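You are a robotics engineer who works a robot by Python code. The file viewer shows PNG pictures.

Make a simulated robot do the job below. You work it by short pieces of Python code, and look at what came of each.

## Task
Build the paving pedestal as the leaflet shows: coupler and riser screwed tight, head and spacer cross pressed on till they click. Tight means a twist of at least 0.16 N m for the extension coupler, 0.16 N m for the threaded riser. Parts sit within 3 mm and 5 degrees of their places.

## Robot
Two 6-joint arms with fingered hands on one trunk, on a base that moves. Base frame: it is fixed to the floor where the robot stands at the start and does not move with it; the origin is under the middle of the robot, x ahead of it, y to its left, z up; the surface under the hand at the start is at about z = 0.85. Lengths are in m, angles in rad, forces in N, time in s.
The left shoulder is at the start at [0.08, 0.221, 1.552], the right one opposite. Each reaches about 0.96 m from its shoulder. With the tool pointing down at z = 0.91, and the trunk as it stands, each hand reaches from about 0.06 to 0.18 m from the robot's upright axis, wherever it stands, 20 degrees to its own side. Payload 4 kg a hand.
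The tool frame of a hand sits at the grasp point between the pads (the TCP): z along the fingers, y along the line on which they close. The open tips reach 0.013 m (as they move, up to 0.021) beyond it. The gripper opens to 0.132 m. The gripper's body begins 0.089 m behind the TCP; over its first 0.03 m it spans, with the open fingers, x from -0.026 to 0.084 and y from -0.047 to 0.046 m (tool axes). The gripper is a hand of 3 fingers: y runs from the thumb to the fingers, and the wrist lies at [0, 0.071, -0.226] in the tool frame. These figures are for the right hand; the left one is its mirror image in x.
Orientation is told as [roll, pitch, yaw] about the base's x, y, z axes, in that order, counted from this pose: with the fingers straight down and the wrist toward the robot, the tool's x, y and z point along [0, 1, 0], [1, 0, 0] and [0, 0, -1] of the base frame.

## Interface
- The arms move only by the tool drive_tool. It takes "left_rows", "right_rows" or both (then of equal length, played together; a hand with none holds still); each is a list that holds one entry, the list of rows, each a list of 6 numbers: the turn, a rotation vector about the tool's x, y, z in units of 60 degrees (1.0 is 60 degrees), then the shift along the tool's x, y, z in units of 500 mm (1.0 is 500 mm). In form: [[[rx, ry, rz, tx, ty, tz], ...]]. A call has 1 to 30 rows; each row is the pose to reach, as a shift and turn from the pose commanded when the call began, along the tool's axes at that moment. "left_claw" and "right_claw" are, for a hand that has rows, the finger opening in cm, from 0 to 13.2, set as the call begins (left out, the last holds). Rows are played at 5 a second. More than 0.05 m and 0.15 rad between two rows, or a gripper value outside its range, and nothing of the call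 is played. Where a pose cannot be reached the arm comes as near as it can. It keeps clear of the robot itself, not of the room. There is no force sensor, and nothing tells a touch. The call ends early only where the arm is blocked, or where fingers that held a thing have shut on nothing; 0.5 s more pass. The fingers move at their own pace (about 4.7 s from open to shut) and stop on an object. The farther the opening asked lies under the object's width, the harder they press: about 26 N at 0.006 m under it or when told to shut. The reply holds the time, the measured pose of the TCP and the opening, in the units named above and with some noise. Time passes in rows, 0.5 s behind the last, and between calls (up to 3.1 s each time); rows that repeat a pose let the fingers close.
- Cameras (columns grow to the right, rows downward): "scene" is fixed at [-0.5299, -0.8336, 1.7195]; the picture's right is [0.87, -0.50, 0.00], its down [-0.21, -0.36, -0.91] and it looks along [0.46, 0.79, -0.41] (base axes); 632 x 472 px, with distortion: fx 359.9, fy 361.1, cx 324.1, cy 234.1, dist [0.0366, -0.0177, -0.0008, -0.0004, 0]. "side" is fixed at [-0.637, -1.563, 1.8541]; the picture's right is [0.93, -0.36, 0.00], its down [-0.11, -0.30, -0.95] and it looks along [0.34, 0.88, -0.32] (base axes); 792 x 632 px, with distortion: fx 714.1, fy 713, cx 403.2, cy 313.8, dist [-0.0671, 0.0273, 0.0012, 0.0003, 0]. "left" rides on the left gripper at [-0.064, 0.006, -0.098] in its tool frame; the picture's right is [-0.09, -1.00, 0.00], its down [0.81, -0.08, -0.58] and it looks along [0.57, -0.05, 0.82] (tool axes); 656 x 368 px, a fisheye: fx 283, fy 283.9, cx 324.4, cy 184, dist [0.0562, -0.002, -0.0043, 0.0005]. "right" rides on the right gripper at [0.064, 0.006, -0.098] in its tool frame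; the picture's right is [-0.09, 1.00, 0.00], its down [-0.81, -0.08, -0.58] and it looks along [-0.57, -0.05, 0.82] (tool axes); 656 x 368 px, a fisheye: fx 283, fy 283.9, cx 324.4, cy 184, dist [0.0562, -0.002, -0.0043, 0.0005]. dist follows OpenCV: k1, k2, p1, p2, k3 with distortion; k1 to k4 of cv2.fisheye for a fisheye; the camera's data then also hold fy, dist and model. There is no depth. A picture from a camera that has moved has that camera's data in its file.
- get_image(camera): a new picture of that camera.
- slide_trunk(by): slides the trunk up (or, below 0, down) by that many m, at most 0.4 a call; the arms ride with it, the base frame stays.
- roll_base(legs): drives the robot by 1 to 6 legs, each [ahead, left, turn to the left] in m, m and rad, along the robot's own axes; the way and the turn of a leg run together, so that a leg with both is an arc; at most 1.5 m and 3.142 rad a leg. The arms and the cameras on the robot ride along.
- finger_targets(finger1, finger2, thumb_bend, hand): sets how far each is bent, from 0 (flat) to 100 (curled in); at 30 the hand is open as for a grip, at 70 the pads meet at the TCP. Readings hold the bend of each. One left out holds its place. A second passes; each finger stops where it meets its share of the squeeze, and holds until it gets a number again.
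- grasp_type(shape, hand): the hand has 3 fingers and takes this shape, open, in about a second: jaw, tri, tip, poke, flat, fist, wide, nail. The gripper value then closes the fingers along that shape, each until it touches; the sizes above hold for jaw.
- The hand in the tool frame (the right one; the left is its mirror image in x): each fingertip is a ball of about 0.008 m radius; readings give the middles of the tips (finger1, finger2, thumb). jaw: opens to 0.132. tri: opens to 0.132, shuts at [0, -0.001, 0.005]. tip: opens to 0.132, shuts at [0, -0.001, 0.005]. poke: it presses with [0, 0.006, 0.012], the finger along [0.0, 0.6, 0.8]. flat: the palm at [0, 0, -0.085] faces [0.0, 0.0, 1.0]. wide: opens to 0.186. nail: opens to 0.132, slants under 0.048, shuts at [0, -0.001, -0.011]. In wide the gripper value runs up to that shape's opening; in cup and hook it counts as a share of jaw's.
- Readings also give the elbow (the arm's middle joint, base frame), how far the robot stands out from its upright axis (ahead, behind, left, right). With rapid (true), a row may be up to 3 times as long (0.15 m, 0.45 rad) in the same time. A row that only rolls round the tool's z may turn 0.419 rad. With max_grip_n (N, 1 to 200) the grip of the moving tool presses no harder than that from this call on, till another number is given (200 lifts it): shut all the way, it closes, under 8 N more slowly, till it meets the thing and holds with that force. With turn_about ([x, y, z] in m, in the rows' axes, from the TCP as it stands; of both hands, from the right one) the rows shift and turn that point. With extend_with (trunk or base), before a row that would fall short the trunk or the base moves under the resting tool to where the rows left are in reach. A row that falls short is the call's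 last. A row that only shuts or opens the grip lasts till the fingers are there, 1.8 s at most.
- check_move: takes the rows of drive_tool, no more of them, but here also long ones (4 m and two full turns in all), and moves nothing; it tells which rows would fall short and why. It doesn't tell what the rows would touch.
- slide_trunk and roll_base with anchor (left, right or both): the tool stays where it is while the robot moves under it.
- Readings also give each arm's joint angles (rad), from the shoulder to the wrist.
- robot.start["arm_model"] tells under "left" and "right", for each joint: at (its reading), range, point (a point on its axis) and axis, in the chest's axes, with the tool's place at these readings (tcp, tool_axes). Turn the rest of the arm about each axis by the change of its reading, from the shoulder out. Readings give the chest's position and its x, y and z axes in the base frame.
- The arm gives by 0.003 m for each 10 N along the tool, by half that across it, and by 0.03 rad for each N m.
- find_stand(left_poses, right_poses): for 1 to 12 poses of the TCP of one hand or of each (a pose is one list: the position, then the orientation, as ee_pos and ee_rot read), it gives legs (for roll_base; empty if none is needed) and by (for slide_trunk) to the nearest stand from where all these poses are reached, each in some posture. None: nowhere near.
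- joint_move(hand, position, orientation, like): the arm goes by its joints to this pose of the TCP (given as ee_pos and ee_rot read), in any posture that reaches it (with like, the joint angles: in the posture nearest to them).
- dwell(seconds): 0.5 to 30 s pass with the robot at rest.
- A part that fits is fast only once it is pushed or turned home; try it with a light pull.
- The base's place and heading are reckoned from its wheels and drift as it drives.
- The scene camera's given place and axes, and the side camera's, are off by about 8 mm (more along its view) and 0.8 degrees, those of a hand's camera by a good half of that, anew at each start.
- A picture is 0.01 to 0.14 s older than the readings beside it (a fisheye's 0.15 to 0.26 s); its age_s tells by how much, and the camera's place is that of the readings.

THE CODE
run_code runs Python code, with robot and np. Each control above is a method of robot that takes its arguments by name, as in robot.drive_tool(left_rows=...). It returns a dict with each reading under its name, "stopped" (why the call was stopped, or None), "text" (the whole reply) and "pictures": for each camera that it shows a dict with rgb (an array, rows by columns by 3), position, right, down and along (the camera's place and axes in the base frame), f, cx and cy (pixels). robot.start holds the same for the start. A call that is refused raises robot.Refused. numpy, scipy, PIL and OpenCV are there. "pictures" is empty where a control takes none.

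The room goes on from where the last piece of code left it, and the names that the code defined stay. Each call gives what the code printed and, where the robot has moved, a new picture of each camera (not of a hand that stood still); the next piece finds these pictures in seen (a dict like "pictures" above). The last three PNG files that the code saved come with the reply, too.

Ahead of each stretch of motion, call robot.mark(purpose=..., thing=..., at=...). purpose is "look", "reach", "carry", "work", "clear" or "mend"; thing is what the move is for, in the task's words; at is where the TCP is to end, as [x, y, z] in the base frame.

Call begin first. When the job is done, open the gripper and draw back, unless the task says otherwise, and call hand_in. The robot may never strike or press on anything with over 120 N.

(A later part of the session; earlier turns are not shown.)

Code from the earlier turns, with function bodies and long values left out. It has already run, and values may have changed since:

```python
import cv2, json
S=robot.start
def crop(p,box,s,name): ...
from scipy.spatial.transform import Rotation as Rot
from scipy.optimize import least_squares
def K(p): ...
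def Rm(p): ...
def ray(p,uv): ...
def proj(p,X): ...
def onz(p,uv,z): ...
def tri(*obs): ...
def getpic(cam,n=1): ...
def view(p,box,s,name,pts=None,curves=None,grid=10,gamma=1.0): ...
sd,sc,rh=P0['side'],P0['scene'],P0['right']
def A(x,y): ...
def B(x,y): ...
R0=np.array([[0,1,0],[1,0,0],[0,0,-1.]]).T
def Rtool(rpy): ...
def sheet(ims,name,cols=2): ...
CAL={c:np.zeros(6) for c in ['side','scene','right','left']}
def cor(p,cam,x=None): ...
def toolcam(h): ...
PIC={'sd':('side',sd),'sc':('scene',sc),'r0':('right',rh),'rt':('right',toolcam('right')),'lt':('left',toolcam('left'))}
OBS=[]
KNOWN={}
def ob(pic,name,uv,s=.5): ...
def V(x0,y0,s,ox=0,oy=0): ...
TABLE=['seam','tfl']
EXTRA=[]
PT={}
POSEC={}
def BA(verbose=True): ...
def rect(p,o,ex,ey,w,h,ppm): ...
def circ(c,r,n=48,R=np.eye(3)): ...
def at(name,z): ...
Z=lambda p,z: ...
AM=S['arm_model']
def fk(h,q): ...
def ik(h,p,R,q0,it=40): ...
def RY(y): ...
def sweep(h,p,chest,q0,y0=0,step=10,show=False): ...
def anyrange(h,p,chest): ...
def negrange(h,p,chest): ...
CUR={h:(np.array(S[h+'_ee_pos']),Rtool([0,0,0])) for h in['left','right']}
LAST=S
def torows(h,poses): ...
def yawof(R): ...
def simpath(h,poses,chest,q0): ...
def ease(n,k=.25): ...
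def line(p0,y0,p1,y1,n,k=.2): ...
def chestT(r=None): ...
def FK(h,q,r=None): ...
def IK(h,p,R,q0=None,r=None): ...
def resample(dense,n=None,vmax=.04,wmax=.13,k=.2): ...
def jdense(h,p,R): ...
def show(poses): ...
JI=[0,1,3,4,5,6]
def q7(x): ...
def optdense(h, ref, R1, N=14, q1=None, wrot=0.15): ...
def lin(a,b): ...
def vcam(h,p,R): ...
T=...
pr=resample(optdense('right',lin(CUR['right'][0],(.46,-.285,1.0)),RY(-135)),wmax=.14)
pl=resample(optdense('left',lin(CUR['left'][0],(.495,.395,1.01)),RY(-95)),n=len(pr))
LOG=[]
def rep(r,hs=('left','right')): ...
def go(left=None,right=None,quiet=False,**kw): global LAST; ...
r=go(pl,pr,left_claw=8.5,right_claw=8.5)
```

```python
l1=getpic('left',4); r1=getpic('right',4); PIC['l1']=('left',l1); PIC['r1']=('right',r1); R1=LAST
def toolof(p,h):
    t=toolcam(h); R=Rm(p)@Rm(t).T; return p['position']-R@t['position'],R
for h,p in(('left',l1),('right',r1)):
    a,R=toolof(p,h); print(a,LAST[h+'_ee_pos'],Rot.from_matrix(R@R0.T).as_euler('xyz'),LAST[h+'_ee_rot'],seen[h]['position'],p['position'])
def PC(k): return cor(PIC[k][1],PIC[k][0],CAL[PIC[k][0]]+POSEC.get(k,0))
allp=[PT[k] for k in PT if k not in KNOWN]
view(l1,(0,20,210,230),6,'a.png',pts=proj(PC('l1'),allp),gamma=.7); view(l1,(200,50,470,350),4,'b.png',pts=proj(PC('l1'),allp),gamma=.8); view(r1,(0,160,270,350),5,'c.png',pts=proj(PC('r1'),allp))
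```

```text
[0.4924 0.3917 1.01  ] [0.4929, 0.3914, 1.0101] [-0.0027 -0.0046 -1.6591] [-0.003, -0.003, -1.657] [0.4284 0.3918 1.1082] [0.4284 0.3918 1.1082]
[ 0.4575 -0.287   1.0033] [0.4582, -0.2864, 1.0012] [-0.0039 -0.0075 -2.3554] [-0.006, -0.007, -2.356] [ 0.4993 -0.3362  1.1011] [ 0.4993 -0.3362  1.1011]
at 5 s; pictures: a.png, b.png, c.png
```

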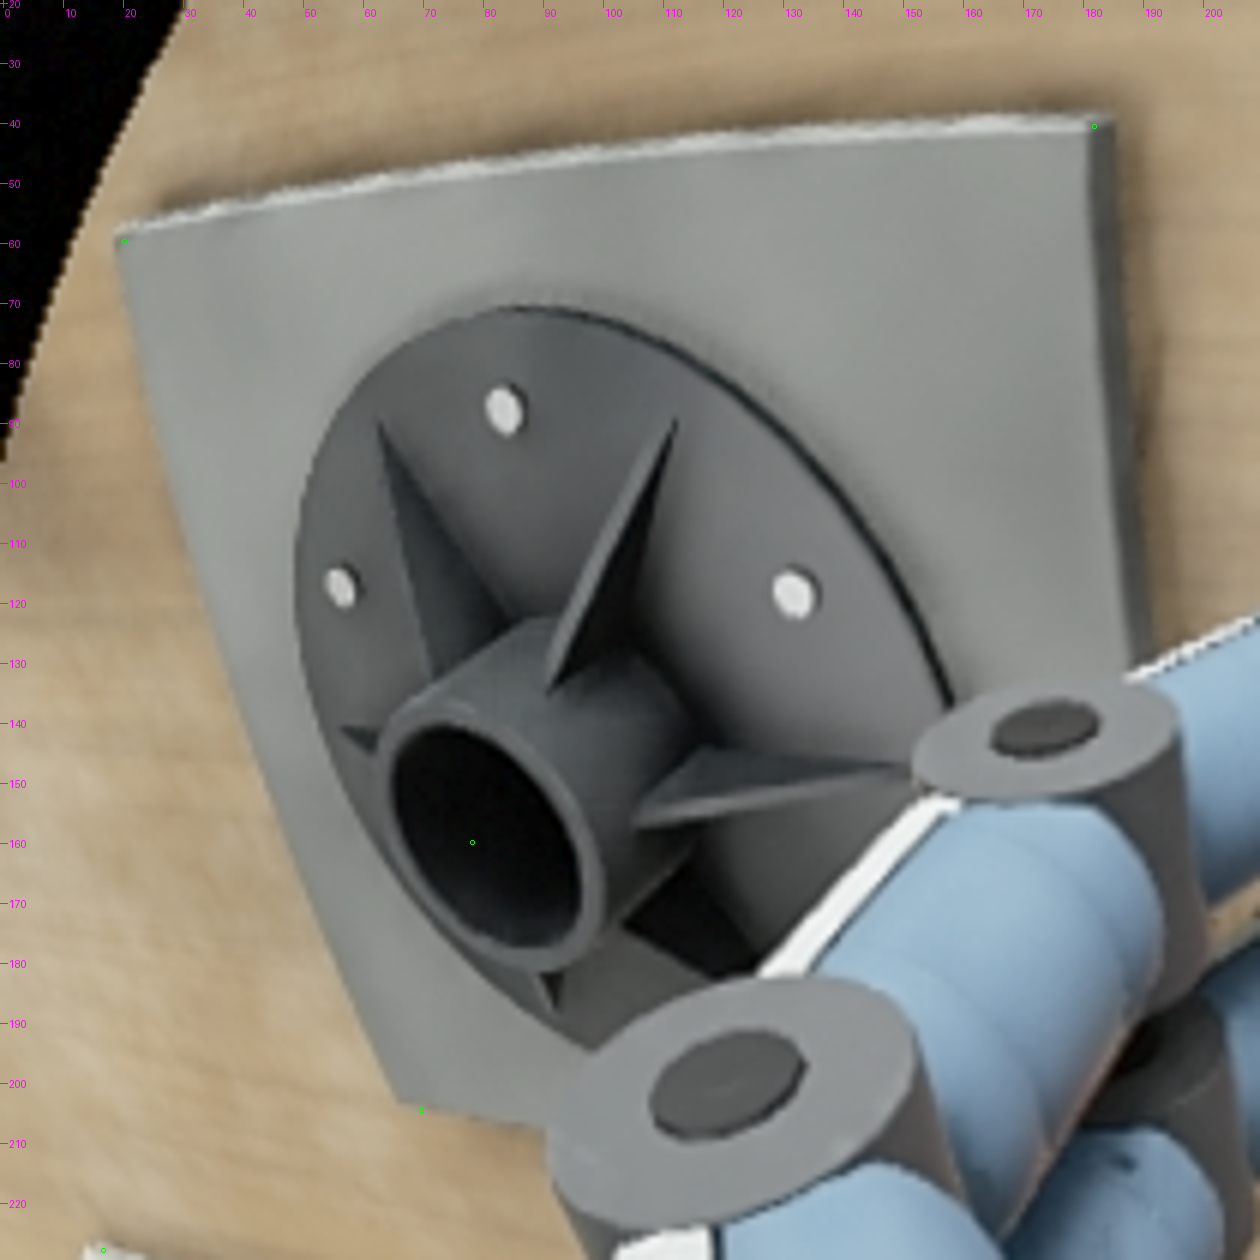

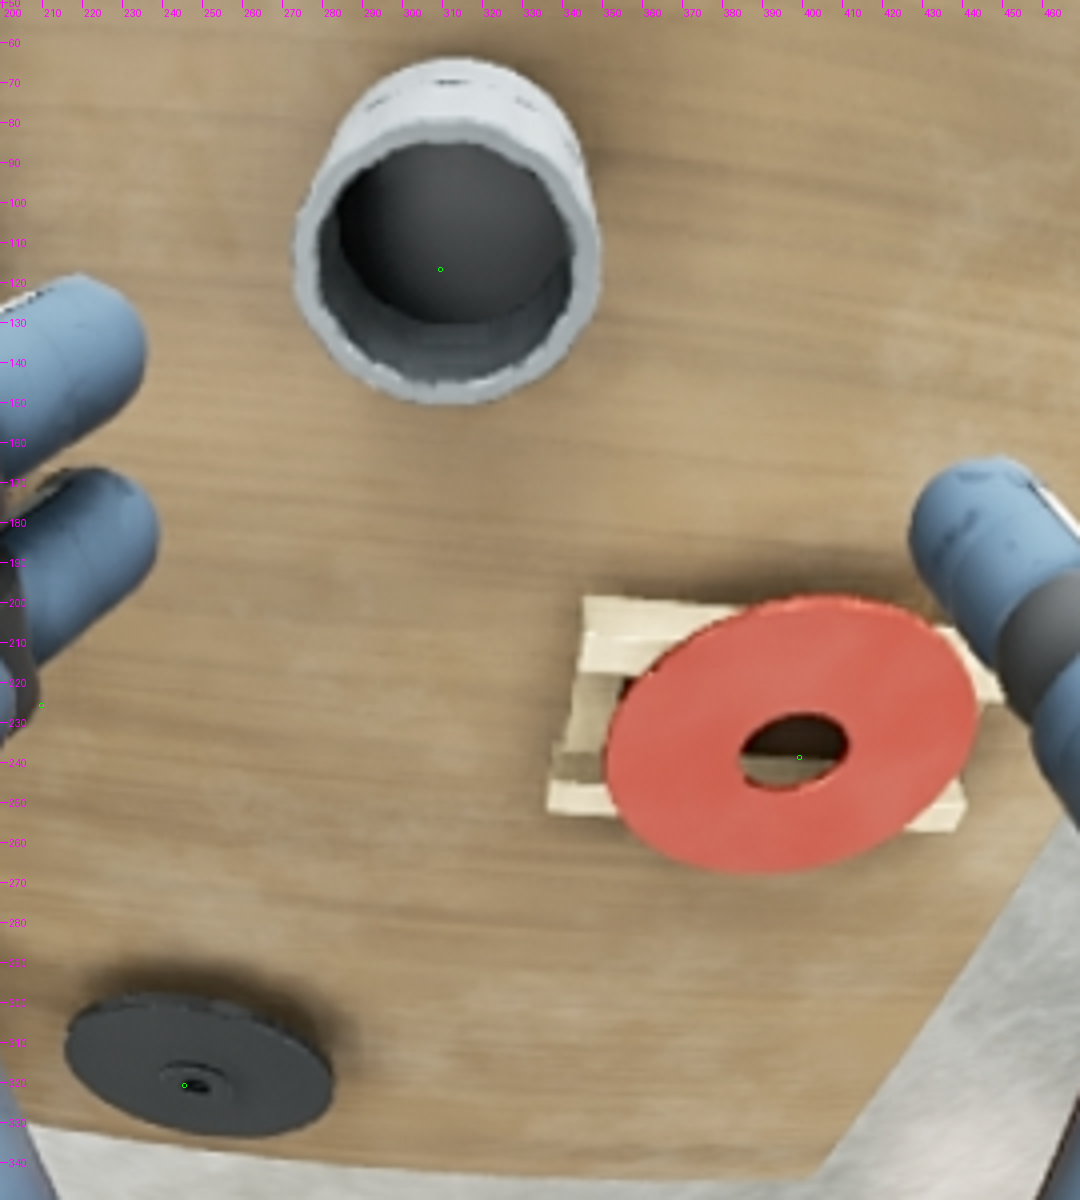

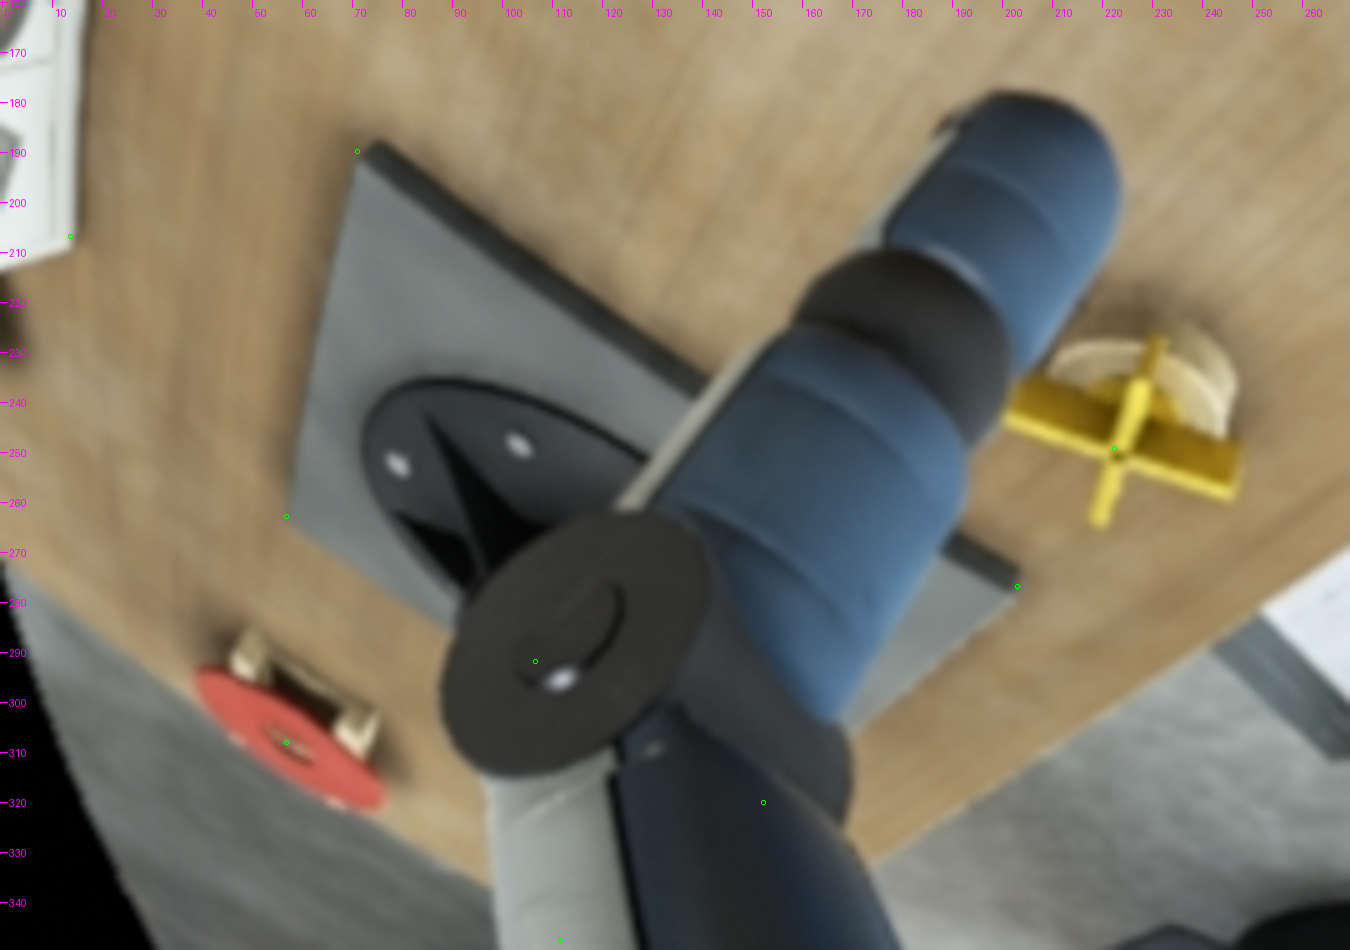

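```python
from scipy.ndimage import map_coordinates, gaussian_filter1d
def fuse(p,h,r):
    a,R=toolof(p,h); a2=np.array(r[h+'_ee_pos']); R2=Rtool(r[h+'_ee_rot']); a=(a+a2)/2; R=Rot.from_matrix([R,R2]).mean().as_matrix()
    t=toolcam(h); q=dict(p); q['position']=a+R@t['position']; q['right'],q['down'],q['along']=(R@Rm(t)).T; q['tcp']=(a,R); return q
def snap(name,h,n=4):
    p=fuse(getpic(h,n),h,LAST); PIC[name]=(h,p); return p
PIC['l1']=('left',fuse(l1,'left',R1)); PIC['r1']=('right',fuse(r1,'right',R1)); PIC['r0']=('right',fuse(rh,'right',S))
def edges(p,uv,nrm,w=3,sign=0,chan=None):
    im=p['rgb'].astype(float); ts=np.arange(-w-1,w+1.01,.25); out=[]; st=[]
    for a,n in zip(uv,nrm):
        xy=a+ts[:,None]*n; pr=np.array([map_coordinates(im[...,c],[xy[:,1],xy[:,0]],order=1,mode='nearest') for c in range(3)])
        g=gaussian_filter1d(pr,2.5,axis=1,order=1)*4
        g=np.linalg.norm(g,axis=0) if sign==0 else sign*(np.array(chan if chan is not None else [1/3]*3)@g)
        i=4+np.argmax(g[4:-4]); den=g[i-1]-2*g[i]+g[i+1]; d=.5*(g[i-1]-g[i+1])/den if den<0 else 0
        out.append(a+(ts[i]+.25*np.clip(d,-1,1))*n); st.append(g[i])
    return np.array(out),np.array(st)
def fitcirc(p,c,r,w=3,sign=0,chan=None,arc=(0,360),minst=2,fixr=False,it=3,n=72):
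    c=np.array(c,float); arcs=arc if isinstance(arc,list) else [arc]
    t=np.radians(np.concatenate([np.linspace(a,b,max(4,int(n*(b-a)/360)),endpoint=False) for a,b in arcs])); U=np.c_[np.cos(t),np.sin(t),0*t]; Tn=np.c_[-np.sin(t),np.cos(t),0*t]
    for k in range(it):
        uv=proj(p,c+r*U); tg=proj(p,c+r*U+1e-4*Tn)-uv; nr=np.c_[tg[:,1],-tg[:,0]]; nr/=np.linalg.norm(nr,axis=1)[:,None]; nr*=np.sign(np.sum(nr*(proj(p,c+1.01*r*U)-uv),1))[:,None]
        e,st=edges(p,uv,nr,w if k==0 else min(w,2),sign,chan); m=st>minst
        f=lambda x:np.sum((proj(p,np.r_[x[:2],c[2]]+(r if fixr else x[2])*U[m])-e[m])*nr[m],1)
        s=least_squares(f,[c[0],c[1],r],loss='cauchy',f_scale=.4,x_scale=.001); c[:2]=s.x[:2]; r=r if fixr else s.x[2]
    return dict(c=c,r=r,uv=proj(p,c)[0],e=e[m],res=float(np.median(np.abs(s.fun))))
def pf(n,f): print(n,f['c'],'r %.4f res %.2f'%(f['r'],f['res']),len(f['e']))
L=PC('l1'); Rr=PC('r1')
F={}
F['coupler_top']=fitcirc(L,onz(L,(311.3,115),.92)[0],.027,arc=(-100,100)); F['ci']=fitcirc(L,onz(L,(311.3,115),.92)[0],.022,sign=1)
F['base_top']=fitcirc(L,onz(L,(80.5,159),.901)[0],.023,sign=1); F['red']=fitcirc(L,onz(L,(398,237),.872)[0],.057,w=4,sign=-1,chan=[1,-1,0]); F['redi']=fitcirc(L,F['red']['c'],.017,sign=1,chan=[1,-1,0])
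F['head']=fitcirc(L,onz(L,(248.5,318),.88)[0],.057,sign=1); F['riser']=fitcirc(Rr,onz(Rr,(338,107),.922)[0],.019,sign=-1,chan=[0,0,1])
for k in F: pf(k,F[k])
sheet([view(L,(260,55,360,160),6,None,pts=np.r_[F['coupler_top']['e'],F['ci']['e']]),view(Rr,(285,40,385,145),6,None,pts=F['riser']['e']),view(L,(0,215,100,320),6,None,pts=proj(L,allp)),view(L,(510,10,610,110),6,None,pts=proj(L,allp))],'a.png')
```

```text
coupler_top [0.5013 0.3774 0.92  ] r 0.0273 res 0.33 40
ci [0.5013 0.3772 0.92  ] r 0.0229 res 0.28 72
base_top [0.5444 0.1263 0.901 ] r 0.0233 res 0.07 72
red [0.6695 0.4765 0.872 ] r 0.0581 res 0.24 72
redi [0.6695 0.4766 0.872 ] r 0.0160 res 0.29 72
head [0.8643 0.2625 0.88  ] r 0.0586 res 0.24 62
riser [ 0.4525 -0.2976  0.922 ] r 0.0194 res 0.24 72
at 5 s; pictures: a.png
```

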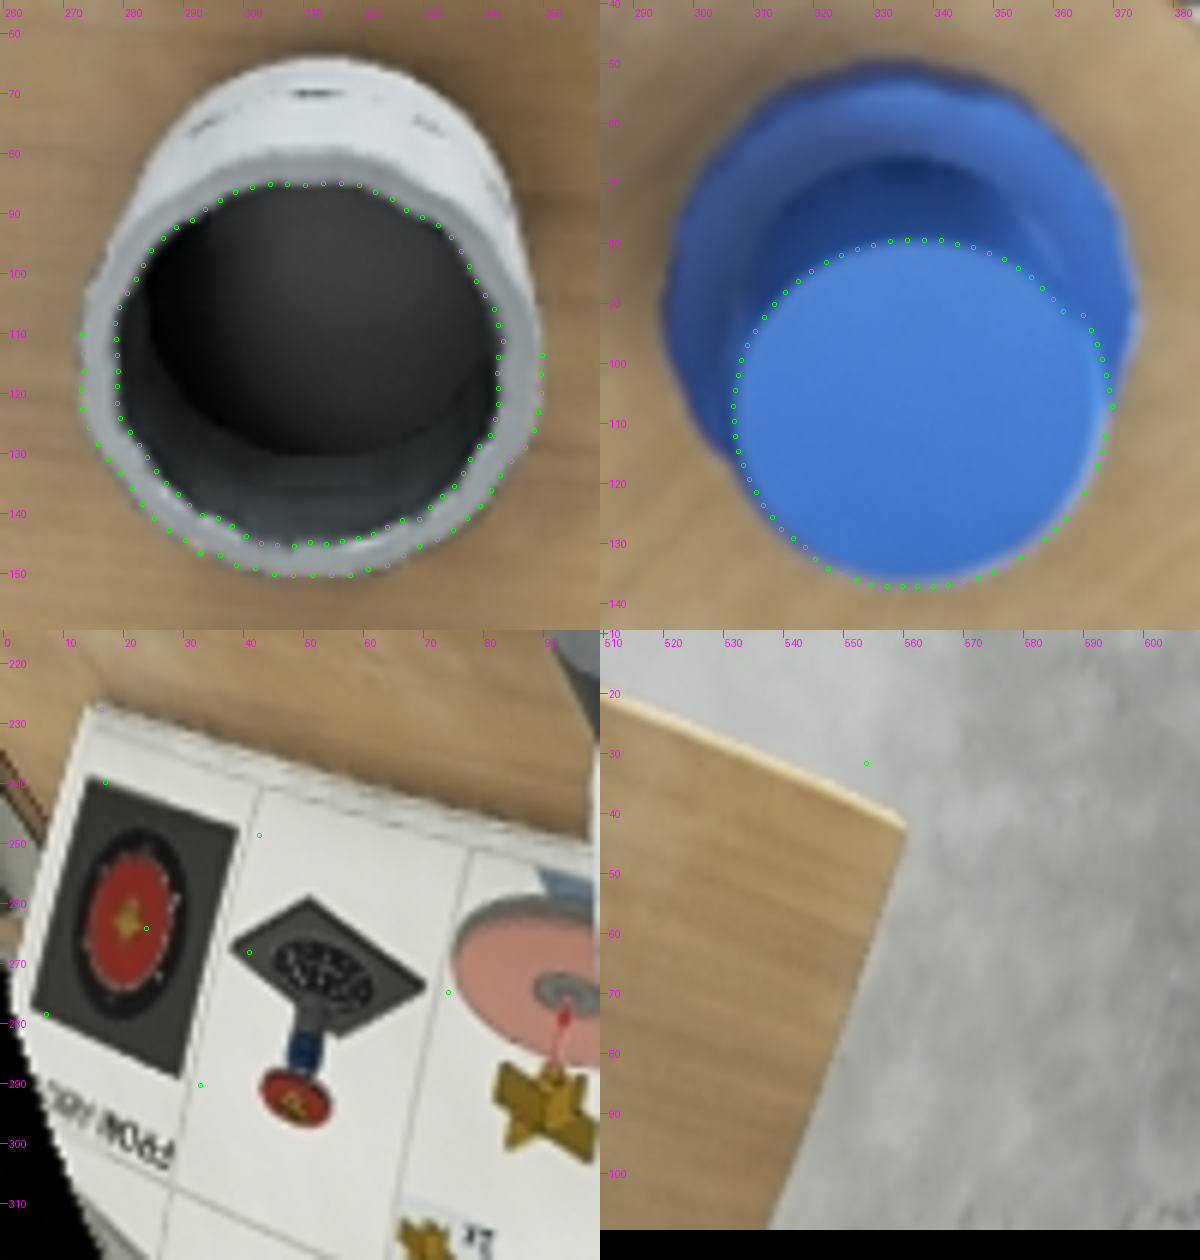

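```python
OBS[:]=[o for o in OBS if o[1]!='tfl' and not(o[0]=='r0' and o[1]=='riser')]; TABLE[:]=['seam','tfl']
ob('l1','tfl',(560.5,43.3))
ob('l1','coupler_top',F['ci']['uv'],.4); ob('l1','base_top',F['base_top']['uv'],.4); ob('l1','red',F['red']['uv']); ob('r1','riser',F['riser']['uv']-[.5,.3],.6)
a=V(0,20,6)
for n,xy in dict(s180=(504,411),s120=(793,595),s240=(341,587),slab_nl=(115,240),slab_fl=(1087,131),slab_nr=(400,1102)).items(): ob('l1',n,a(*xy))
ob('l1','head',V(200,50,4)(197,1084))
a=V(0,215,6,0,630)
for n,xy in dict(q3=(87,775),q4=(240,829),q1=(181,1080),q2=(31,1008),qc=(127,920),f2=(229,947),f1=(429,986)).items(): ob('l1',n,a(*xy))
a=V(0,160,5)
for n,xy in dict(s300=(519,445),s0=(398,464),cross=(1118,456),slab_nr=(359,161),slab_nl=(1019,596),slab_fr=(289,522),red=(290,741),leaf_bl=(72,245)).items(): ob('r1',n,a(*xy),.5 if n[0] in 'c' or n[1] in '30' else .9)
for n,x,y in [('s120',(424,452),(472,510)),('s180',(412,524),(495,595)),('s240',(560,579),(661,653)),('s300',(722,561),(802,609)),('s0',(725,484),(767,521))]: ob('sd',n,A(*x)); ob('sc',n,B(*y))
KNOWN['lT3']=(np.array([-.012,.0503,.0047]),.0005);KNOWN['lT4']=(np.array([.012,.0503,.0047]),.0005);KNOWN['lT5']=(np.array([0,-.0515,.0036]),.0005)
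a=V(200,50,4); ob('lt','lT3',a(73,348),1.2); ob('lt','lT4',a(93,534),1.2); ob('lt','lT5',a(984,534),1.2)
KNOWN['rT5']=(np.array([0,-.0515,.0043]),.0005); ob('rt','rT5',V(0,160,5)(1023,190),1.2)
def hexc(P,zt):
    r=[]; ss=[k for k in ['s0','s60','s120','s180','s240','s300'] if k in P]
    r+=[(P[k][2]-P['s180'][2])/.0003 for k in ss if k!='s180']
    d=P['s180'][:2]-P['base_top'][:2]
    for k in ss:
        if k=='s180': continue
        t=np.radians(int(k[1:])-180); r+=list((P[k][:2]-P['base_top'][:2]-np.array([[np.cos(t),-np.sin(t)],[np.sin(t),np.cos(t)]])@d)/.0003)
    return r
EXTRA[:]=[hexc]
BA()
```

```text
cost 21.67015750202824 zt 0.851998423006866 0.0017462105641429828
[]
side [ 0.     -0.0001  0.003  -0.0095  0.0066 -0.0033] [0.0043 0.0042 0.0038 0.0017 0.0018 0.0021]
scene [ 0.0028 -0.0001  0.0021 -0.0064 -0.0062  0.0035] [0.0041 0.0042 0.0032 0.0023 0.0023 0.0026]
right [ 0.0011 -0.0079  0.0068  0.0009  0.0017  0.0001] [0.0006 0.0006 0.0007 0.003  0.0024 0.0021]
left [-0.005  -0.0005 -0.0005  0.001   0.0056 -0.0081] [0.0005 0.0005 0.0007 0.0031 0.0026 0.0021]
base_top [0.5455 0.1296 0.9023] [0.0006 0.0007 0.0009]
bl2 [ 0.388  -0.6293  0.922 ] [0.003  0.0021 0.0028]
coupler_top [0.5015 0.3778 0.9199] [0.001  0.0008 0.0018]
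cross [ 0.4347 -0.0794  0.8791] [0.0007 0.0008 0.001 ]
f1 [ 0.7734 -0.0519  0.8997] [0.001  0.0009 0.0013]
f2 [ 0.768  -0.1443  0.907 ] [0.001  0.0009 0.0013]
head [0.876  0.2637 0.8775] [0.0021 0.0011 0.0016]
l2 [ 0.7065 -0.3995  0.8559] [0.0017 0.002  0.0018]
leaf_bl [0.7721 0.1634 0.8549] [0.0031 0.0039 0.0022]
leaf_br [ 0.7244 -0.255   0.8548] [0.0015 0.0017 0.0019]
leaf_tr [ 0.8725 -0.2729  1.1153] [0.0075 0.005  0.0038]
orange [ 0.432  -0.502   0.8738] [0.0016 0.0015 0.0015]
q1 [ 0.7896 -0.1566  0.9468] [0.001  0.0009 0.0012]
q2 [ 0.7794 -0.2466  0.9469] [0.001  0.0011 0.0012]
q3 [ 0.7379 -0.2413  0.8753] [0.001  0.0011 0.0013]
q4 [ 0.7483 -0.1513  0.8752] [0.0009 0.0009 0.0013]
qc [ 0.7637 -0.1994  0.9111] [0.001  0.001  0.0013]
red [0.6702 0.4792 0.8717] [0.002  0.0015 0.0019]
riser [ 0.4541 -0.2981  0.9236] [0.0008 0.0008 0.0015]
s0 [0.6132 0.123  0.8697] [0.0008 0.0009 0.0009]
s120 [0.5173 0.1914 0.8697] [0.0007 0.0008 0.0009]
s180 [0.4778 0.1362 0.8697] [0.0007 0.0008 0.0008]
s240 [0.5059 0.0743 0.8697] [0.0007 0.0008 0.0009]
s300 [0.5736 0.0677 0.8698] [0.0008 0.0009 0.0009]
seam [ 0.3264 -0.3444  0.8519] [0.0023 0.0022 0.0019]
slab_fl [0.4491 0.2591 0.8612] [0.0008 0.0008 0.001 ]
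slab_fr [0.6658 0.2409 0.8612] [0.0019 0.0026 0.001 ]
slab_nl [0.426  0.021  0.8613] [0.0008 0.001  0.0009]
slab_nr [0.6425 0.0009 0.8614] [0.0009 0.0011 0.0009]
tfl [0.4262 0.6291 0.852 ] [0.0012 0.0027 0.002 ]
at 5 s; pictures: none, as the robot has not moved
```

```python
def rebase(h,p): CUR[h]=(np.array(p,float),CUR[h][1])
rebase('left',PIC['l1'][1]['tcp'][0]); rebase('right',PIC['r1'][1]['tcp'][0])
YAW={'left':-95.,'right':-135.}
def bez(ctrl,s):
    c=[np.array(x,float) for x in ctrl]
    while len(c)>1: c=[a+(b-a)*s for a,b in zip(c[:-1],c[1:])]
    return c[0]
def path(h,ctrl,yaw=None,n=None,vmax=.035,wmax=.13,k=.25,ys=(0,1)):
    y0=YAW[h]; y1=y0 if yaw is None else yaw; ctrl=[CUR[h][0]]+list(ctrl)
    def f(s): u=np.clip((s-ys[0])/(ys[1]-ys[0]),0,1); return u if ys==(0,1) else u*u*(3-2*u)
    D=[(bez(ctrl,s),RY(y0+(y1-y0)*f(s))) for s in np.linspace(0,1,120)]
    return resample(D,n,vmax,wmax,k)
def mv(h,poses,claw=None,**kw):
    if claw is not None: kw[h+'_claw']=claw
    r=go(**{h:poses},**kw); y=yawof(CUR[h][1]); YAW[h]=y-360 if y>60 else y; return r
def hold(h,n): return [CUR[h]]*n
c=PT['coupler_top']; g=Z(c,.903)
robot.mark(purpose='reach',thing='extension coupler',at=g.tolist())
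mv('left',path('left',[Z(c,.97),Z(c,.94),g],-85,vmax=.025),claw=7.2)
l2=snap('l2','left'); L=PC('l2')
f=fitcirc(L,c,.0229,sign=1,w=6); pf('ci',f); fo=fitcirc(L,f['c'],.0273,w=4,arc=(-50,50),fixr=True); pf('co',fo)
view(L,(200,40,460,300),4,'a.png',pts=np.r_[f['e'],fo['e']],curves=[proj(L,circ(Z(f['c'],z),.0273)) for z in (.866,)])
view(L,(0,60,220,368),4,'b.png',pts=proj(L,list(PT.values())),gamma=.7)
```

```text
t 7.0 stopped None chest [0.0026, 0.0005, 1.5556]
left [0.5018 0.3785 0.9034] yaw -84.9 err mm [0.3 0.7 0.4] mrad [5. 3. 2.] open 0.0713 tips [[-12.1, 44.3, 5.0], [11.9, 43.8, 4.6], [-0.7, -45.2, 4.4]] q [0.201, 0.155, 0.0, 1.344, -0.705, -1.443, -1.611]
ci [0.5021 0.3768 0.9199] r 0.0227 res 0.41 72
co [0.5024 0.3768 0.9199] r 0.0273 res 0.18 20
at 7 s; pictures: scene, left, side, a.png, b.png
```

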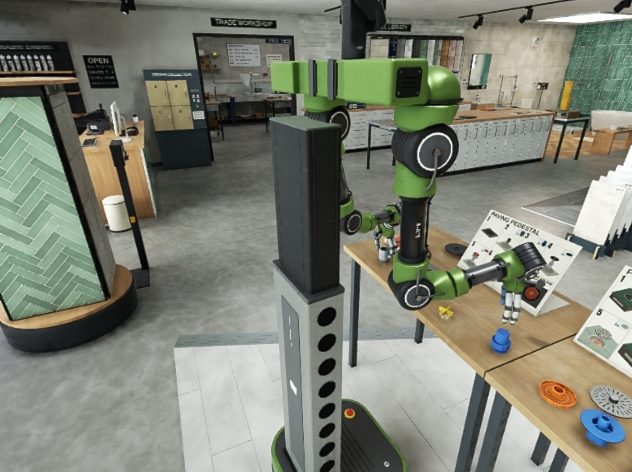

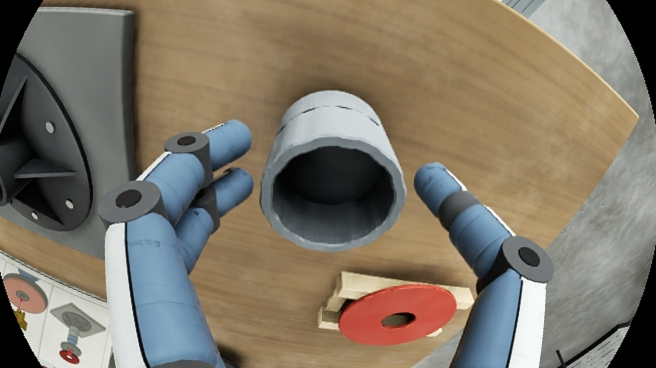

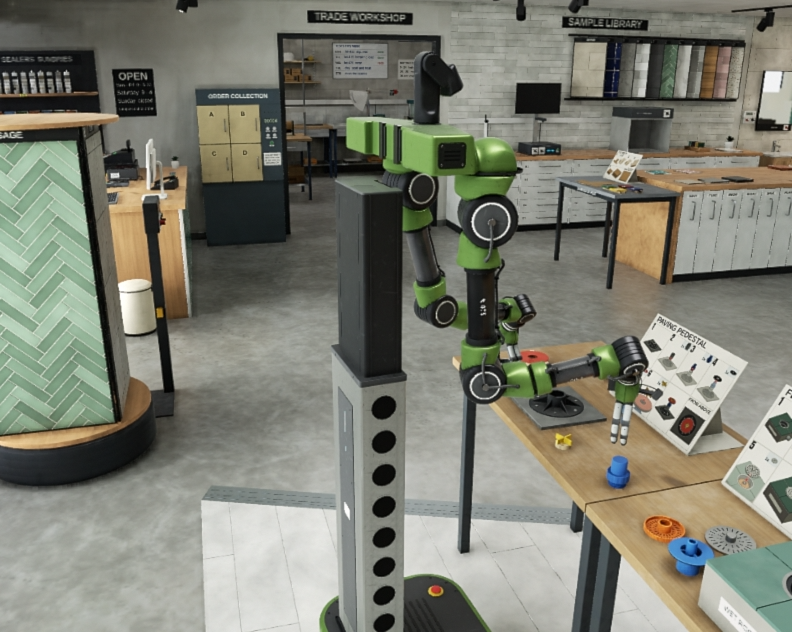

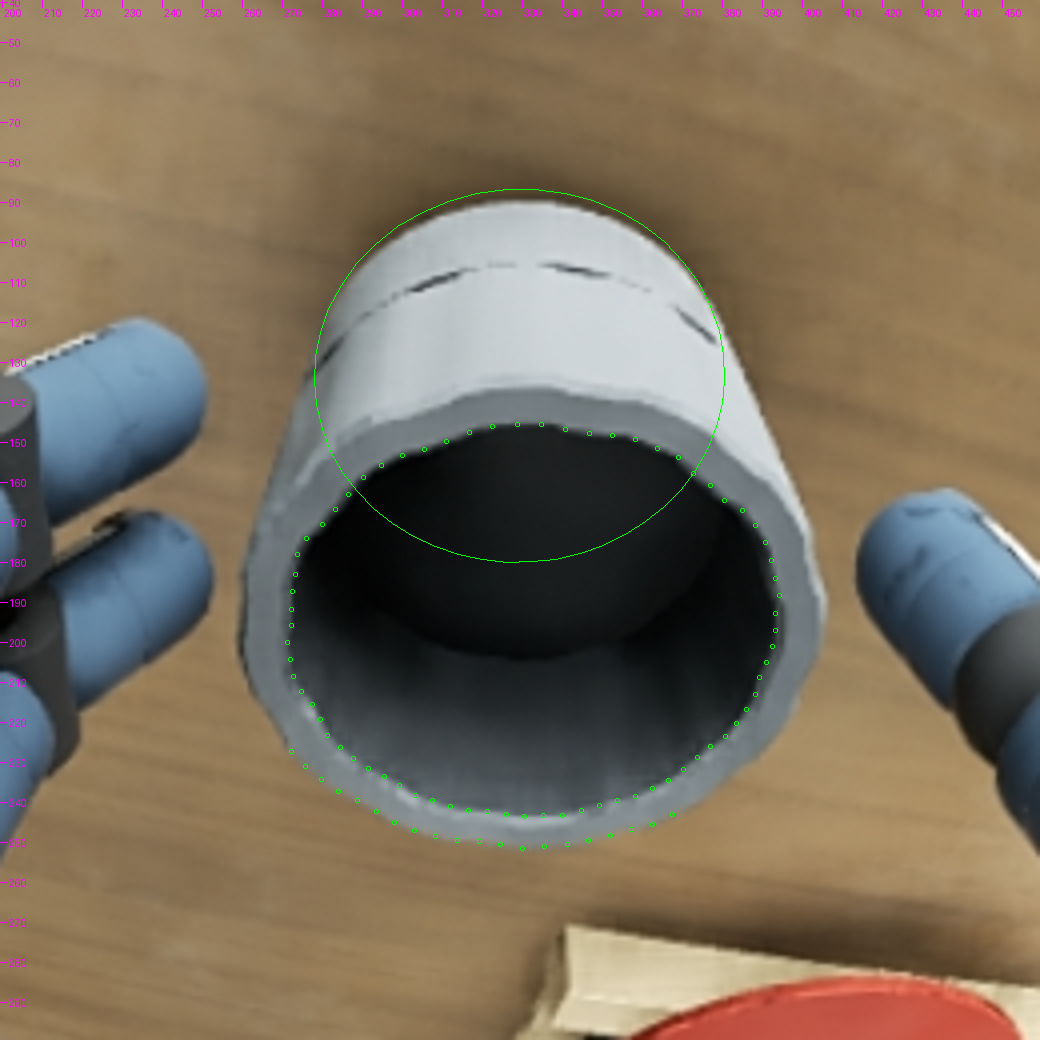

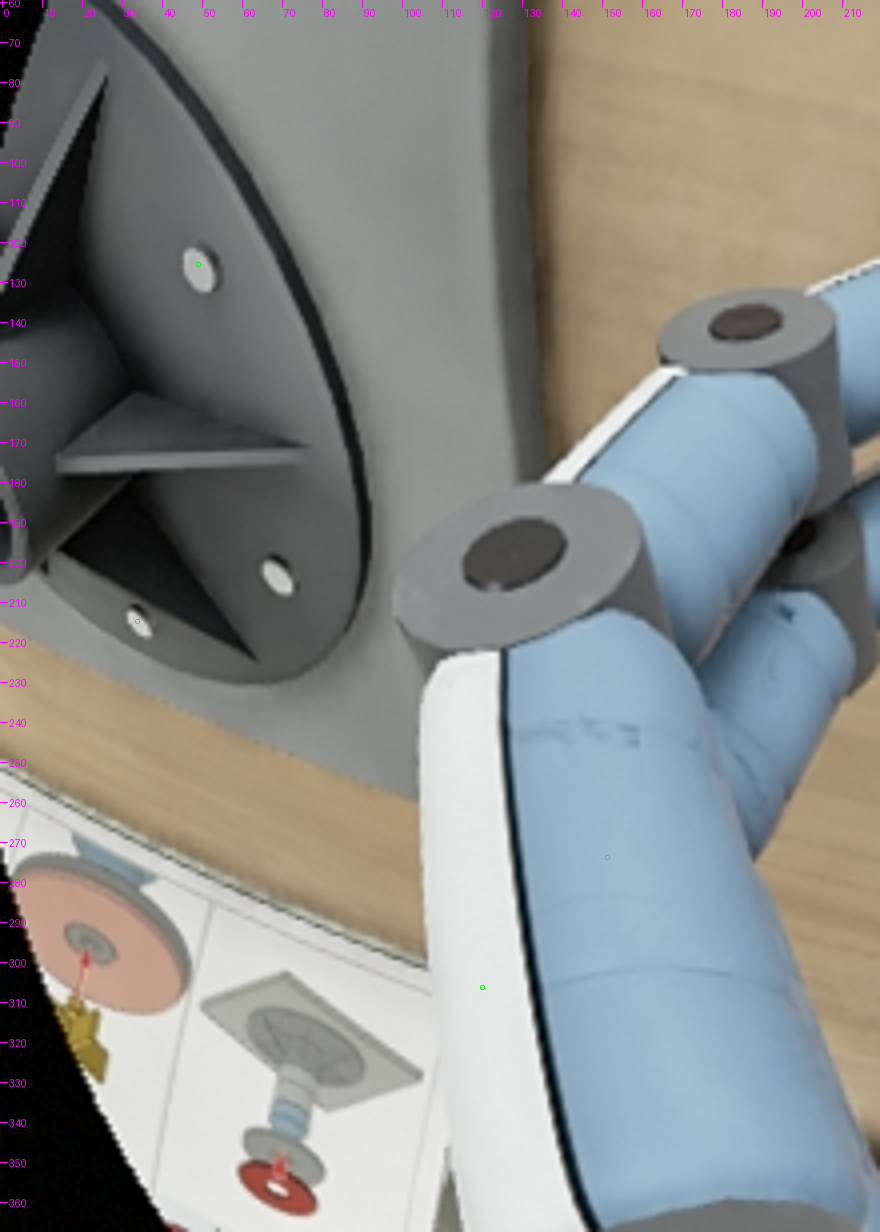

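```python
ob('l2','coupler_top',f['uv'],.4); a=V(0,60,4)
for n,xy in dict(s120=(199,269),s60=(277,578),s0=(139,624)).items(): ob('l2',n,a(*xy))
fr=fitcirc(L,PT['red'],.058,w=4,sign=-1,chan=[1,-1,0]); ob('l2','red',fr['uv'],.8); pf('red',fr)
BA(['base_top','coupler_top','red','head'])
mv('left',hold('left',3),claw=4.0,max_grip_n=12)
def tcam(h,p):
    t=cor(toolcam(h),h); t['rgb']=p['rgb']; return t
l3=snap('l3','left'); f3=fitcirc(tcam('left',l3),[0,0,-.0165],.0228,sign=1,w=6); pf('in hand',f3); pf('before',fitcirc(tcam('left',l2),[0,0,-.0165],.0228,sign=1,w=6))
if .045<LAST['left_opening']<.058:
    b=PT['base_top']; g=Z(b,.972)
    pp=path('left',[Z(c,.96),Z(c,1.0),Z(b,1.005),g],-68,vmax=.03)
    t=robot.check_move(left_rows=[torows('left',pp)])['text']; print(t)
    if t.startswith('every'):
        robot.mark(purpose='carry',thing='extension coupler',at=g.tolist()); mv('left',pp)
```

```text
red [0.6712 0.4784 0.8717] r 0.0595 res 0.51 72
cost 23.21307986363687 zt 0.8521870297731454 0.001719837276313133
[]
side [-0.0002  0.      0.0039 -0.0095  0.0068 -0.0036] [0.0043 0.0042 0.0037 0.0016 0.0018 0.002 ]
scene [ 0.0028  0.0001  0.0027 -0.0064 -0.0059  0.0033] [0.004  0.0042 0.0031 0.0023 0.0023 0.0026]
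right [ 0.0011 -0.0079  0.0068  0.0006  0.0016  0.0005] [0.0006 0.0006 0.0007 0.003  0.0023 0.002 ]
left [-0.0048 -0.0005 -0.0006  0.001   0.005  -0.0077] [0.0005 0.0005 0.0007 0.0029 0.0024 0.0019]
base_top [0.5457 0.1295 0.9024] [0.0006 0.0007 0.0008]
coupler_top [0.5021 0.3774 0.9194] [0.0009 0.0006 0.0013]
head [0.8761 0.2633 0.8778] [0.002  0.0011 0.0015]
red [0.6705 0.4788 0.8719] [0.0018 0.0013 0.0015]
t 8.4 stopped None chest [0.0027, 0.0005, 1.5556]
left [0.5017 0.3785 0.903 ] yaw -84.9 err mm [0.2 0.7 0. ] mrad [5. 3. 2.] open 0.0495 tips [[-12.8, 33.5, 4.3], [12.4, 34.1, 4.7], [-0.1, -31.8, 2.5]] q [0.201, 0.155, 0.0, 1.344, -0.705, -1.442, -1.611]
in hand [ 0.002   0.0019 -0.0165] r 0.0232 res 0.31 72
before [-0.0001  0.0013 -0.0165] r 0.0226 res 0.38 72
left hand would fall short: row 10, 11, 12, 13 (row 10: joint 5 at its end (1 is at the shoulder); short by 0.01 m and 0.017 rad; no clear posture reaches the last pose from here; it does with the base -0.071 m ahead and -0.071 to the left; it does with the tool turned by [0.105, -0.244, 0.0] rad about the base axes; with extend_with the robot looks for a place from which the rows are in reach)
left fingertips at the last pose, as now bent (base frame): [[0.547, 0.095, 0.967], [0.569, 0.103, 0.967], [0.534, 0.16, 0.969]]
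at 8 s; pictures: scene, left, side
```

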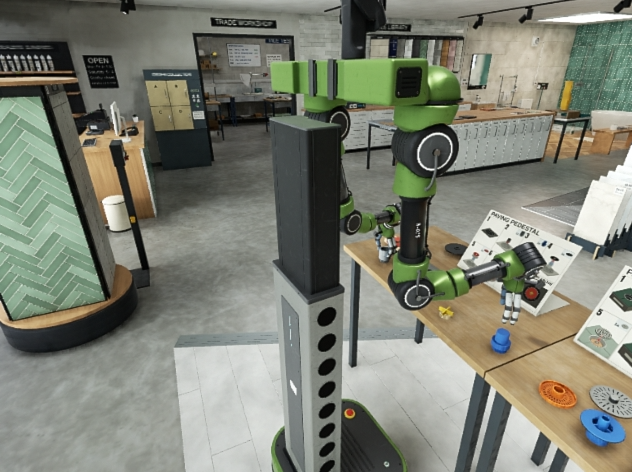

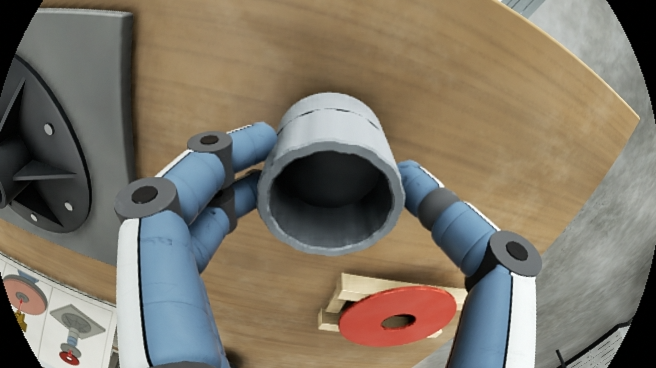

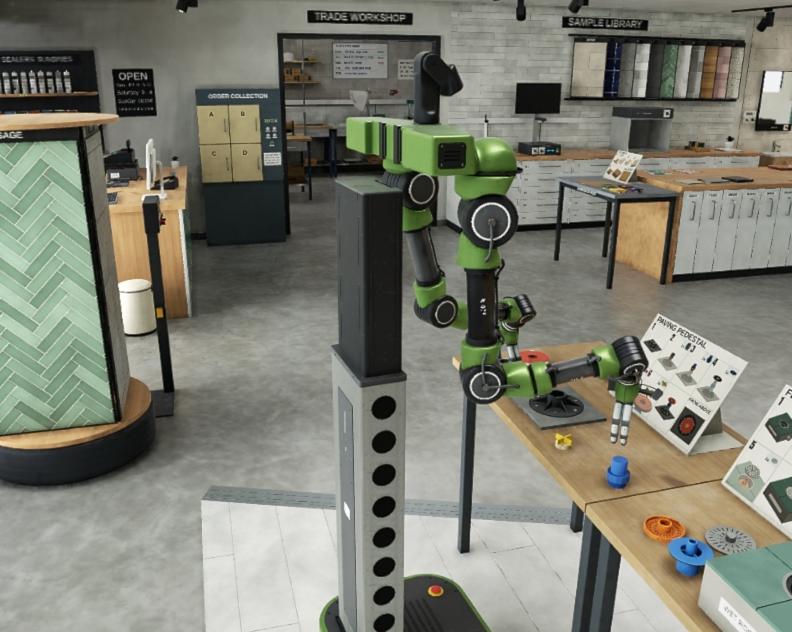

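```python
def fitbody(p,c,Rb,circles,w=4,it=3,free=(0,1,2,3,4),prior=None,n=72):
    # circles: (z,r,arcs,sign,chan) in body frame (z along Rb[:,2])
    X=[];Tn=[];U=[];idx=[]
    for j,(z,r,arcs,sg,ch) in enumerate(circles):
        t=np.radians(np.concatenate([np.linspace(a,b,max(4,int(n*(b-a)/360)),endpoint=False) for a,b in arcs])); u=np.c_[np.cos(t),np.sin(t),0*t]
        X.append(r*u+[0,0,z]);U.append(u);Tn.append(np.c_[-np.sin(t),np.cos(t),0*t]);idx+= [j]*len(t)
    X,Tn,U,idx=np.concatenate(X),np.concatenate(Tn),np.concatenate(U),np.array(idx); x=np.zeros(5); free=list(free)
    W=lambda x,Y:np.array(c)+x[:3]+Y@(Rb@Rot.from_rotvec([x[3],x[4],0]).as_matrix()).T
    for k in range(it):
        uv=proj(p,W(x,X)); tg=proj(p,W(x,X+1e-4*Tn))-uv; nr=np.c_[tg[:,1],-tg[:,0]]; nr/=np.linalg.norm(nr,axis=1)[:,None]; nr*=np.sign(np.sum(nr*(proj(p,W(x,X+2e-4*U))-uv),1))[:,None]
        e=np.zeros_like(uv); st=np.zeros(len(uv))
        for j,cc in enumerate(circles): e[idx==j],st[idx==j]=edges(p,uv[idx==j],nr[idx==j],w if k==0 else 2,cc[3],cc[4])
        m=st>2
        def f(y):
            xx=x.copy(); xx[free]=y; r=np.sum((proj(p,W(xx,X[m]))-e[m])*nr[m],1)
            return r if prior is None else np.r_[r,xx/np.array(prior)*.3]
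        s=least_squares(f,x[free],loss='cauchy',f_scale=.6,x_scale=np.array([.001]*3+[.02]*2)[free]); x[free]=s.x
    Ro=Rb@Rot.from_rotvec([x[3],x[4],0]).as_matrix()
    return dict(c=np.array(c)+x[:3],R=Ro,ax=Ro[:,2],e=e[m],res=float(np.median(np.abs(s.fun))),curves=[proj(p,W(x,circ([0,0,cc[0]],cc[1]))) for cc in circles])
def pb(n,f): print(n,f['c'],'axis',f['ax'],'res %.2f'%f['res'],len(f['e']))
b=PT['base_top']; g=Z(b,.970)
pp=path('left',[Z(c,.96),Z(c,1.0),Z(b,1.0),g],-78,vmax=.03)
t=robot.check_move(left_rows=[torows('left',pp)])['text']; print(t)
if t.startswith('every'):
    robot.mark(purpose='carry',thing='extension coupler',at=g.tolist()); mv('left',pp)
l4=snap('l4','left')
CC=[(0,.0229,[(0,360)],1,None),(0,.0274,[(-50,50)],-1,[-1,0,1]),(0,.0274,[(130,230)],1,None),(.05,.0274,[(125,235)],-1,None)]
for nm,p in(('l2',l2),('l3',l3),('l4',l4)):
    fb=fitbody(tcam('left',p),[0,.0015,-.0175],np.eye(3),CC if nm!='l4' else [CC[0],CC[2],CC[3]],w=5); pb(nm,fb)
L=PC('l4'); view(L,(160,0,500,300),3.6,'a.png',pts=np.r_[fb['e'],proj(L,list(PT.values()))],gamma=.6,curves=[proj(L,circ(b,.0233)),proj(L,circ(b,.0275))])
```

```text
every row is in reach
left fingertips at the last pose, as now bent (base frame): [[0.541, 0.096, 0.965], [0.564, 0.1, 0.965], [0.539, 0.162, 0.967]]
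t 11.6 stopped None chest [0.0027, -0.0006, 1.5562]
left [0.5446 0.1302 0.9701] yaw -77.9 err mm [-1.1  0.7  0.1] mrad [ 2. -2.  1.] open 0.0495 tips [[-12.8, 33.5, 4.3], [12.4, 34.1, 4.7], [-0.1, -31.8, 2.5]] q [-0.325, 0.333, 0.0, 1.295, -0.641, -1.95, -1.18]
l2 [ 0.0008  0.0011 -0.0156] axis [-0.0002  0.0057  1.    ] res 0.31 134
l3 [ 0.0015  0.002  -0.0174] axis [-0.0058 -0.0061  1.    ] res 0.42 133
l4 [ 0.0017  0.002  -0.0172] axis [-0.0106 -0.0056  0.9999] res 0.43 114
at 12 s; pictures: scene, left, side, a.png
```

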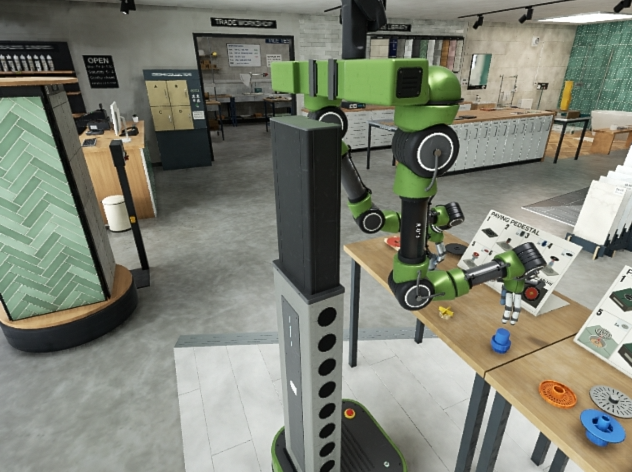

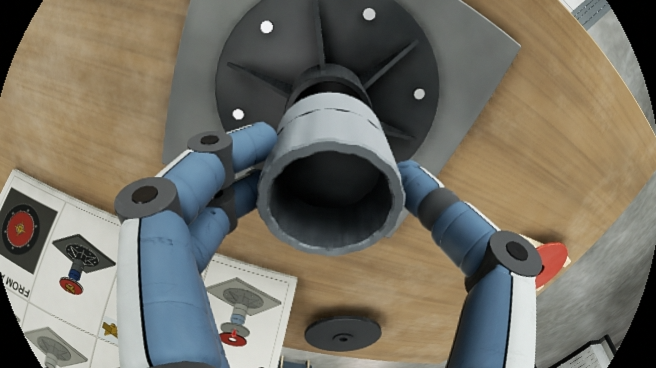

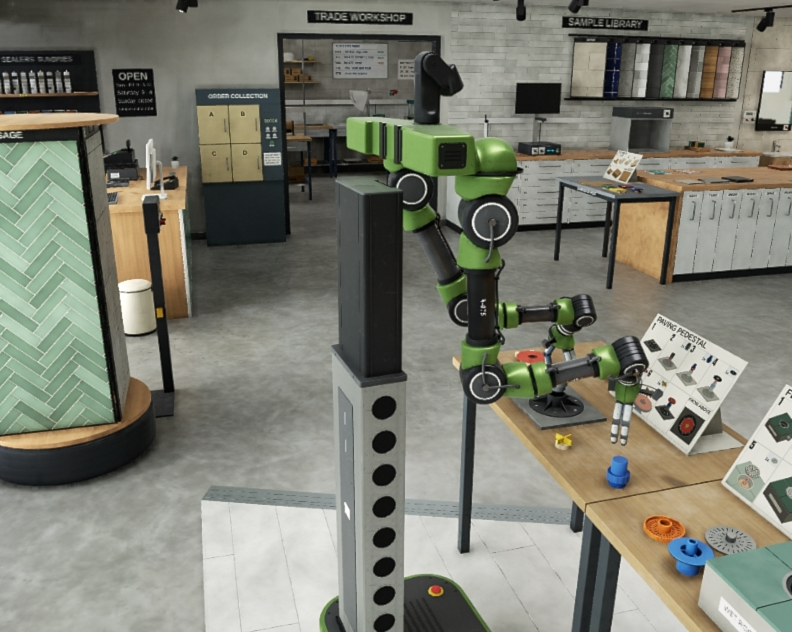

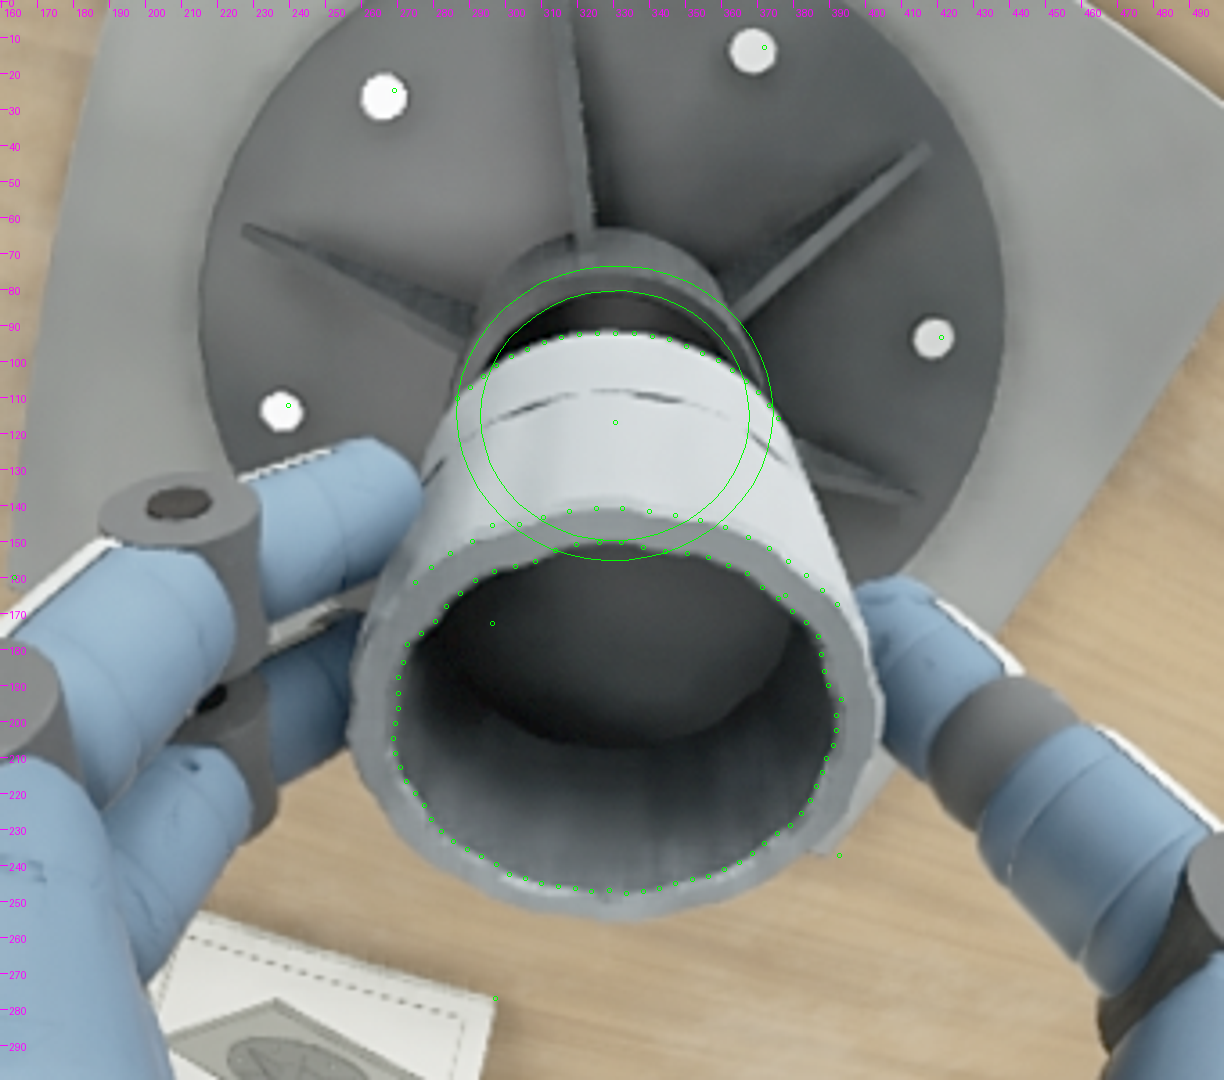

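```python
def screws(k,names):
    L=PC(k)
    for n in names:
        uv=proj(L,PT[n])[0]; u,v=int(uv[0]),int(uv[1]); u0,v0=max(u-14,0),max(v-14,0); sub=L['rgb'][v0:v+15,u0:u+15].mean(2); th=(np.median(sub)+sub.max())/2
        nn,lab,stt,cen=cv2.connectedComponentsWithStats((sub>th).astype(np.uint8)); i=1+np.argmin(np.linalg.norm(cen[1:]+[u0,v0]-uv,axis=1)+100*(stt[1:,4]<5)); o=cen[i]+[u0,v0]; print(n,o.round(1),(o-uv).round(1),stt[i,4]); ob(k,n,o,.35)
screws('l4',['s120','s180','s240','s300'])
L=PC('l4'); fh=fitcirc(L,PT['head'],.059,sign=1,w=4); pf('head',fh)
sheet([view(L,(0,160,120,290),5,None,pts=proj(L,list(PT.values()))),view(L,(470,10,590,140),5,None,pts=proj(L,list(PT.values()))),view(L,(280,240,400,368),5,None,pts=np.r_[fh['e'],proj(L,list(PT.values()))],gamma=.7),view(getpic('side',4),(525,350,590,420),9,None)],'a.png')
```

```text
s120 [419.   93.5] [-2.1  0.4] 88
s180 [368.7  13.6] [-3.   0.9] 116
s240 [266.2  26.5] [-2.7  1.9] 117
s300 [237.9 113.7] [-1.9  1.6] 85
head [0.8746 0.2614 0.8778] r 0.0590 res 0.20 61
at 12 s; pictures: a.png
```

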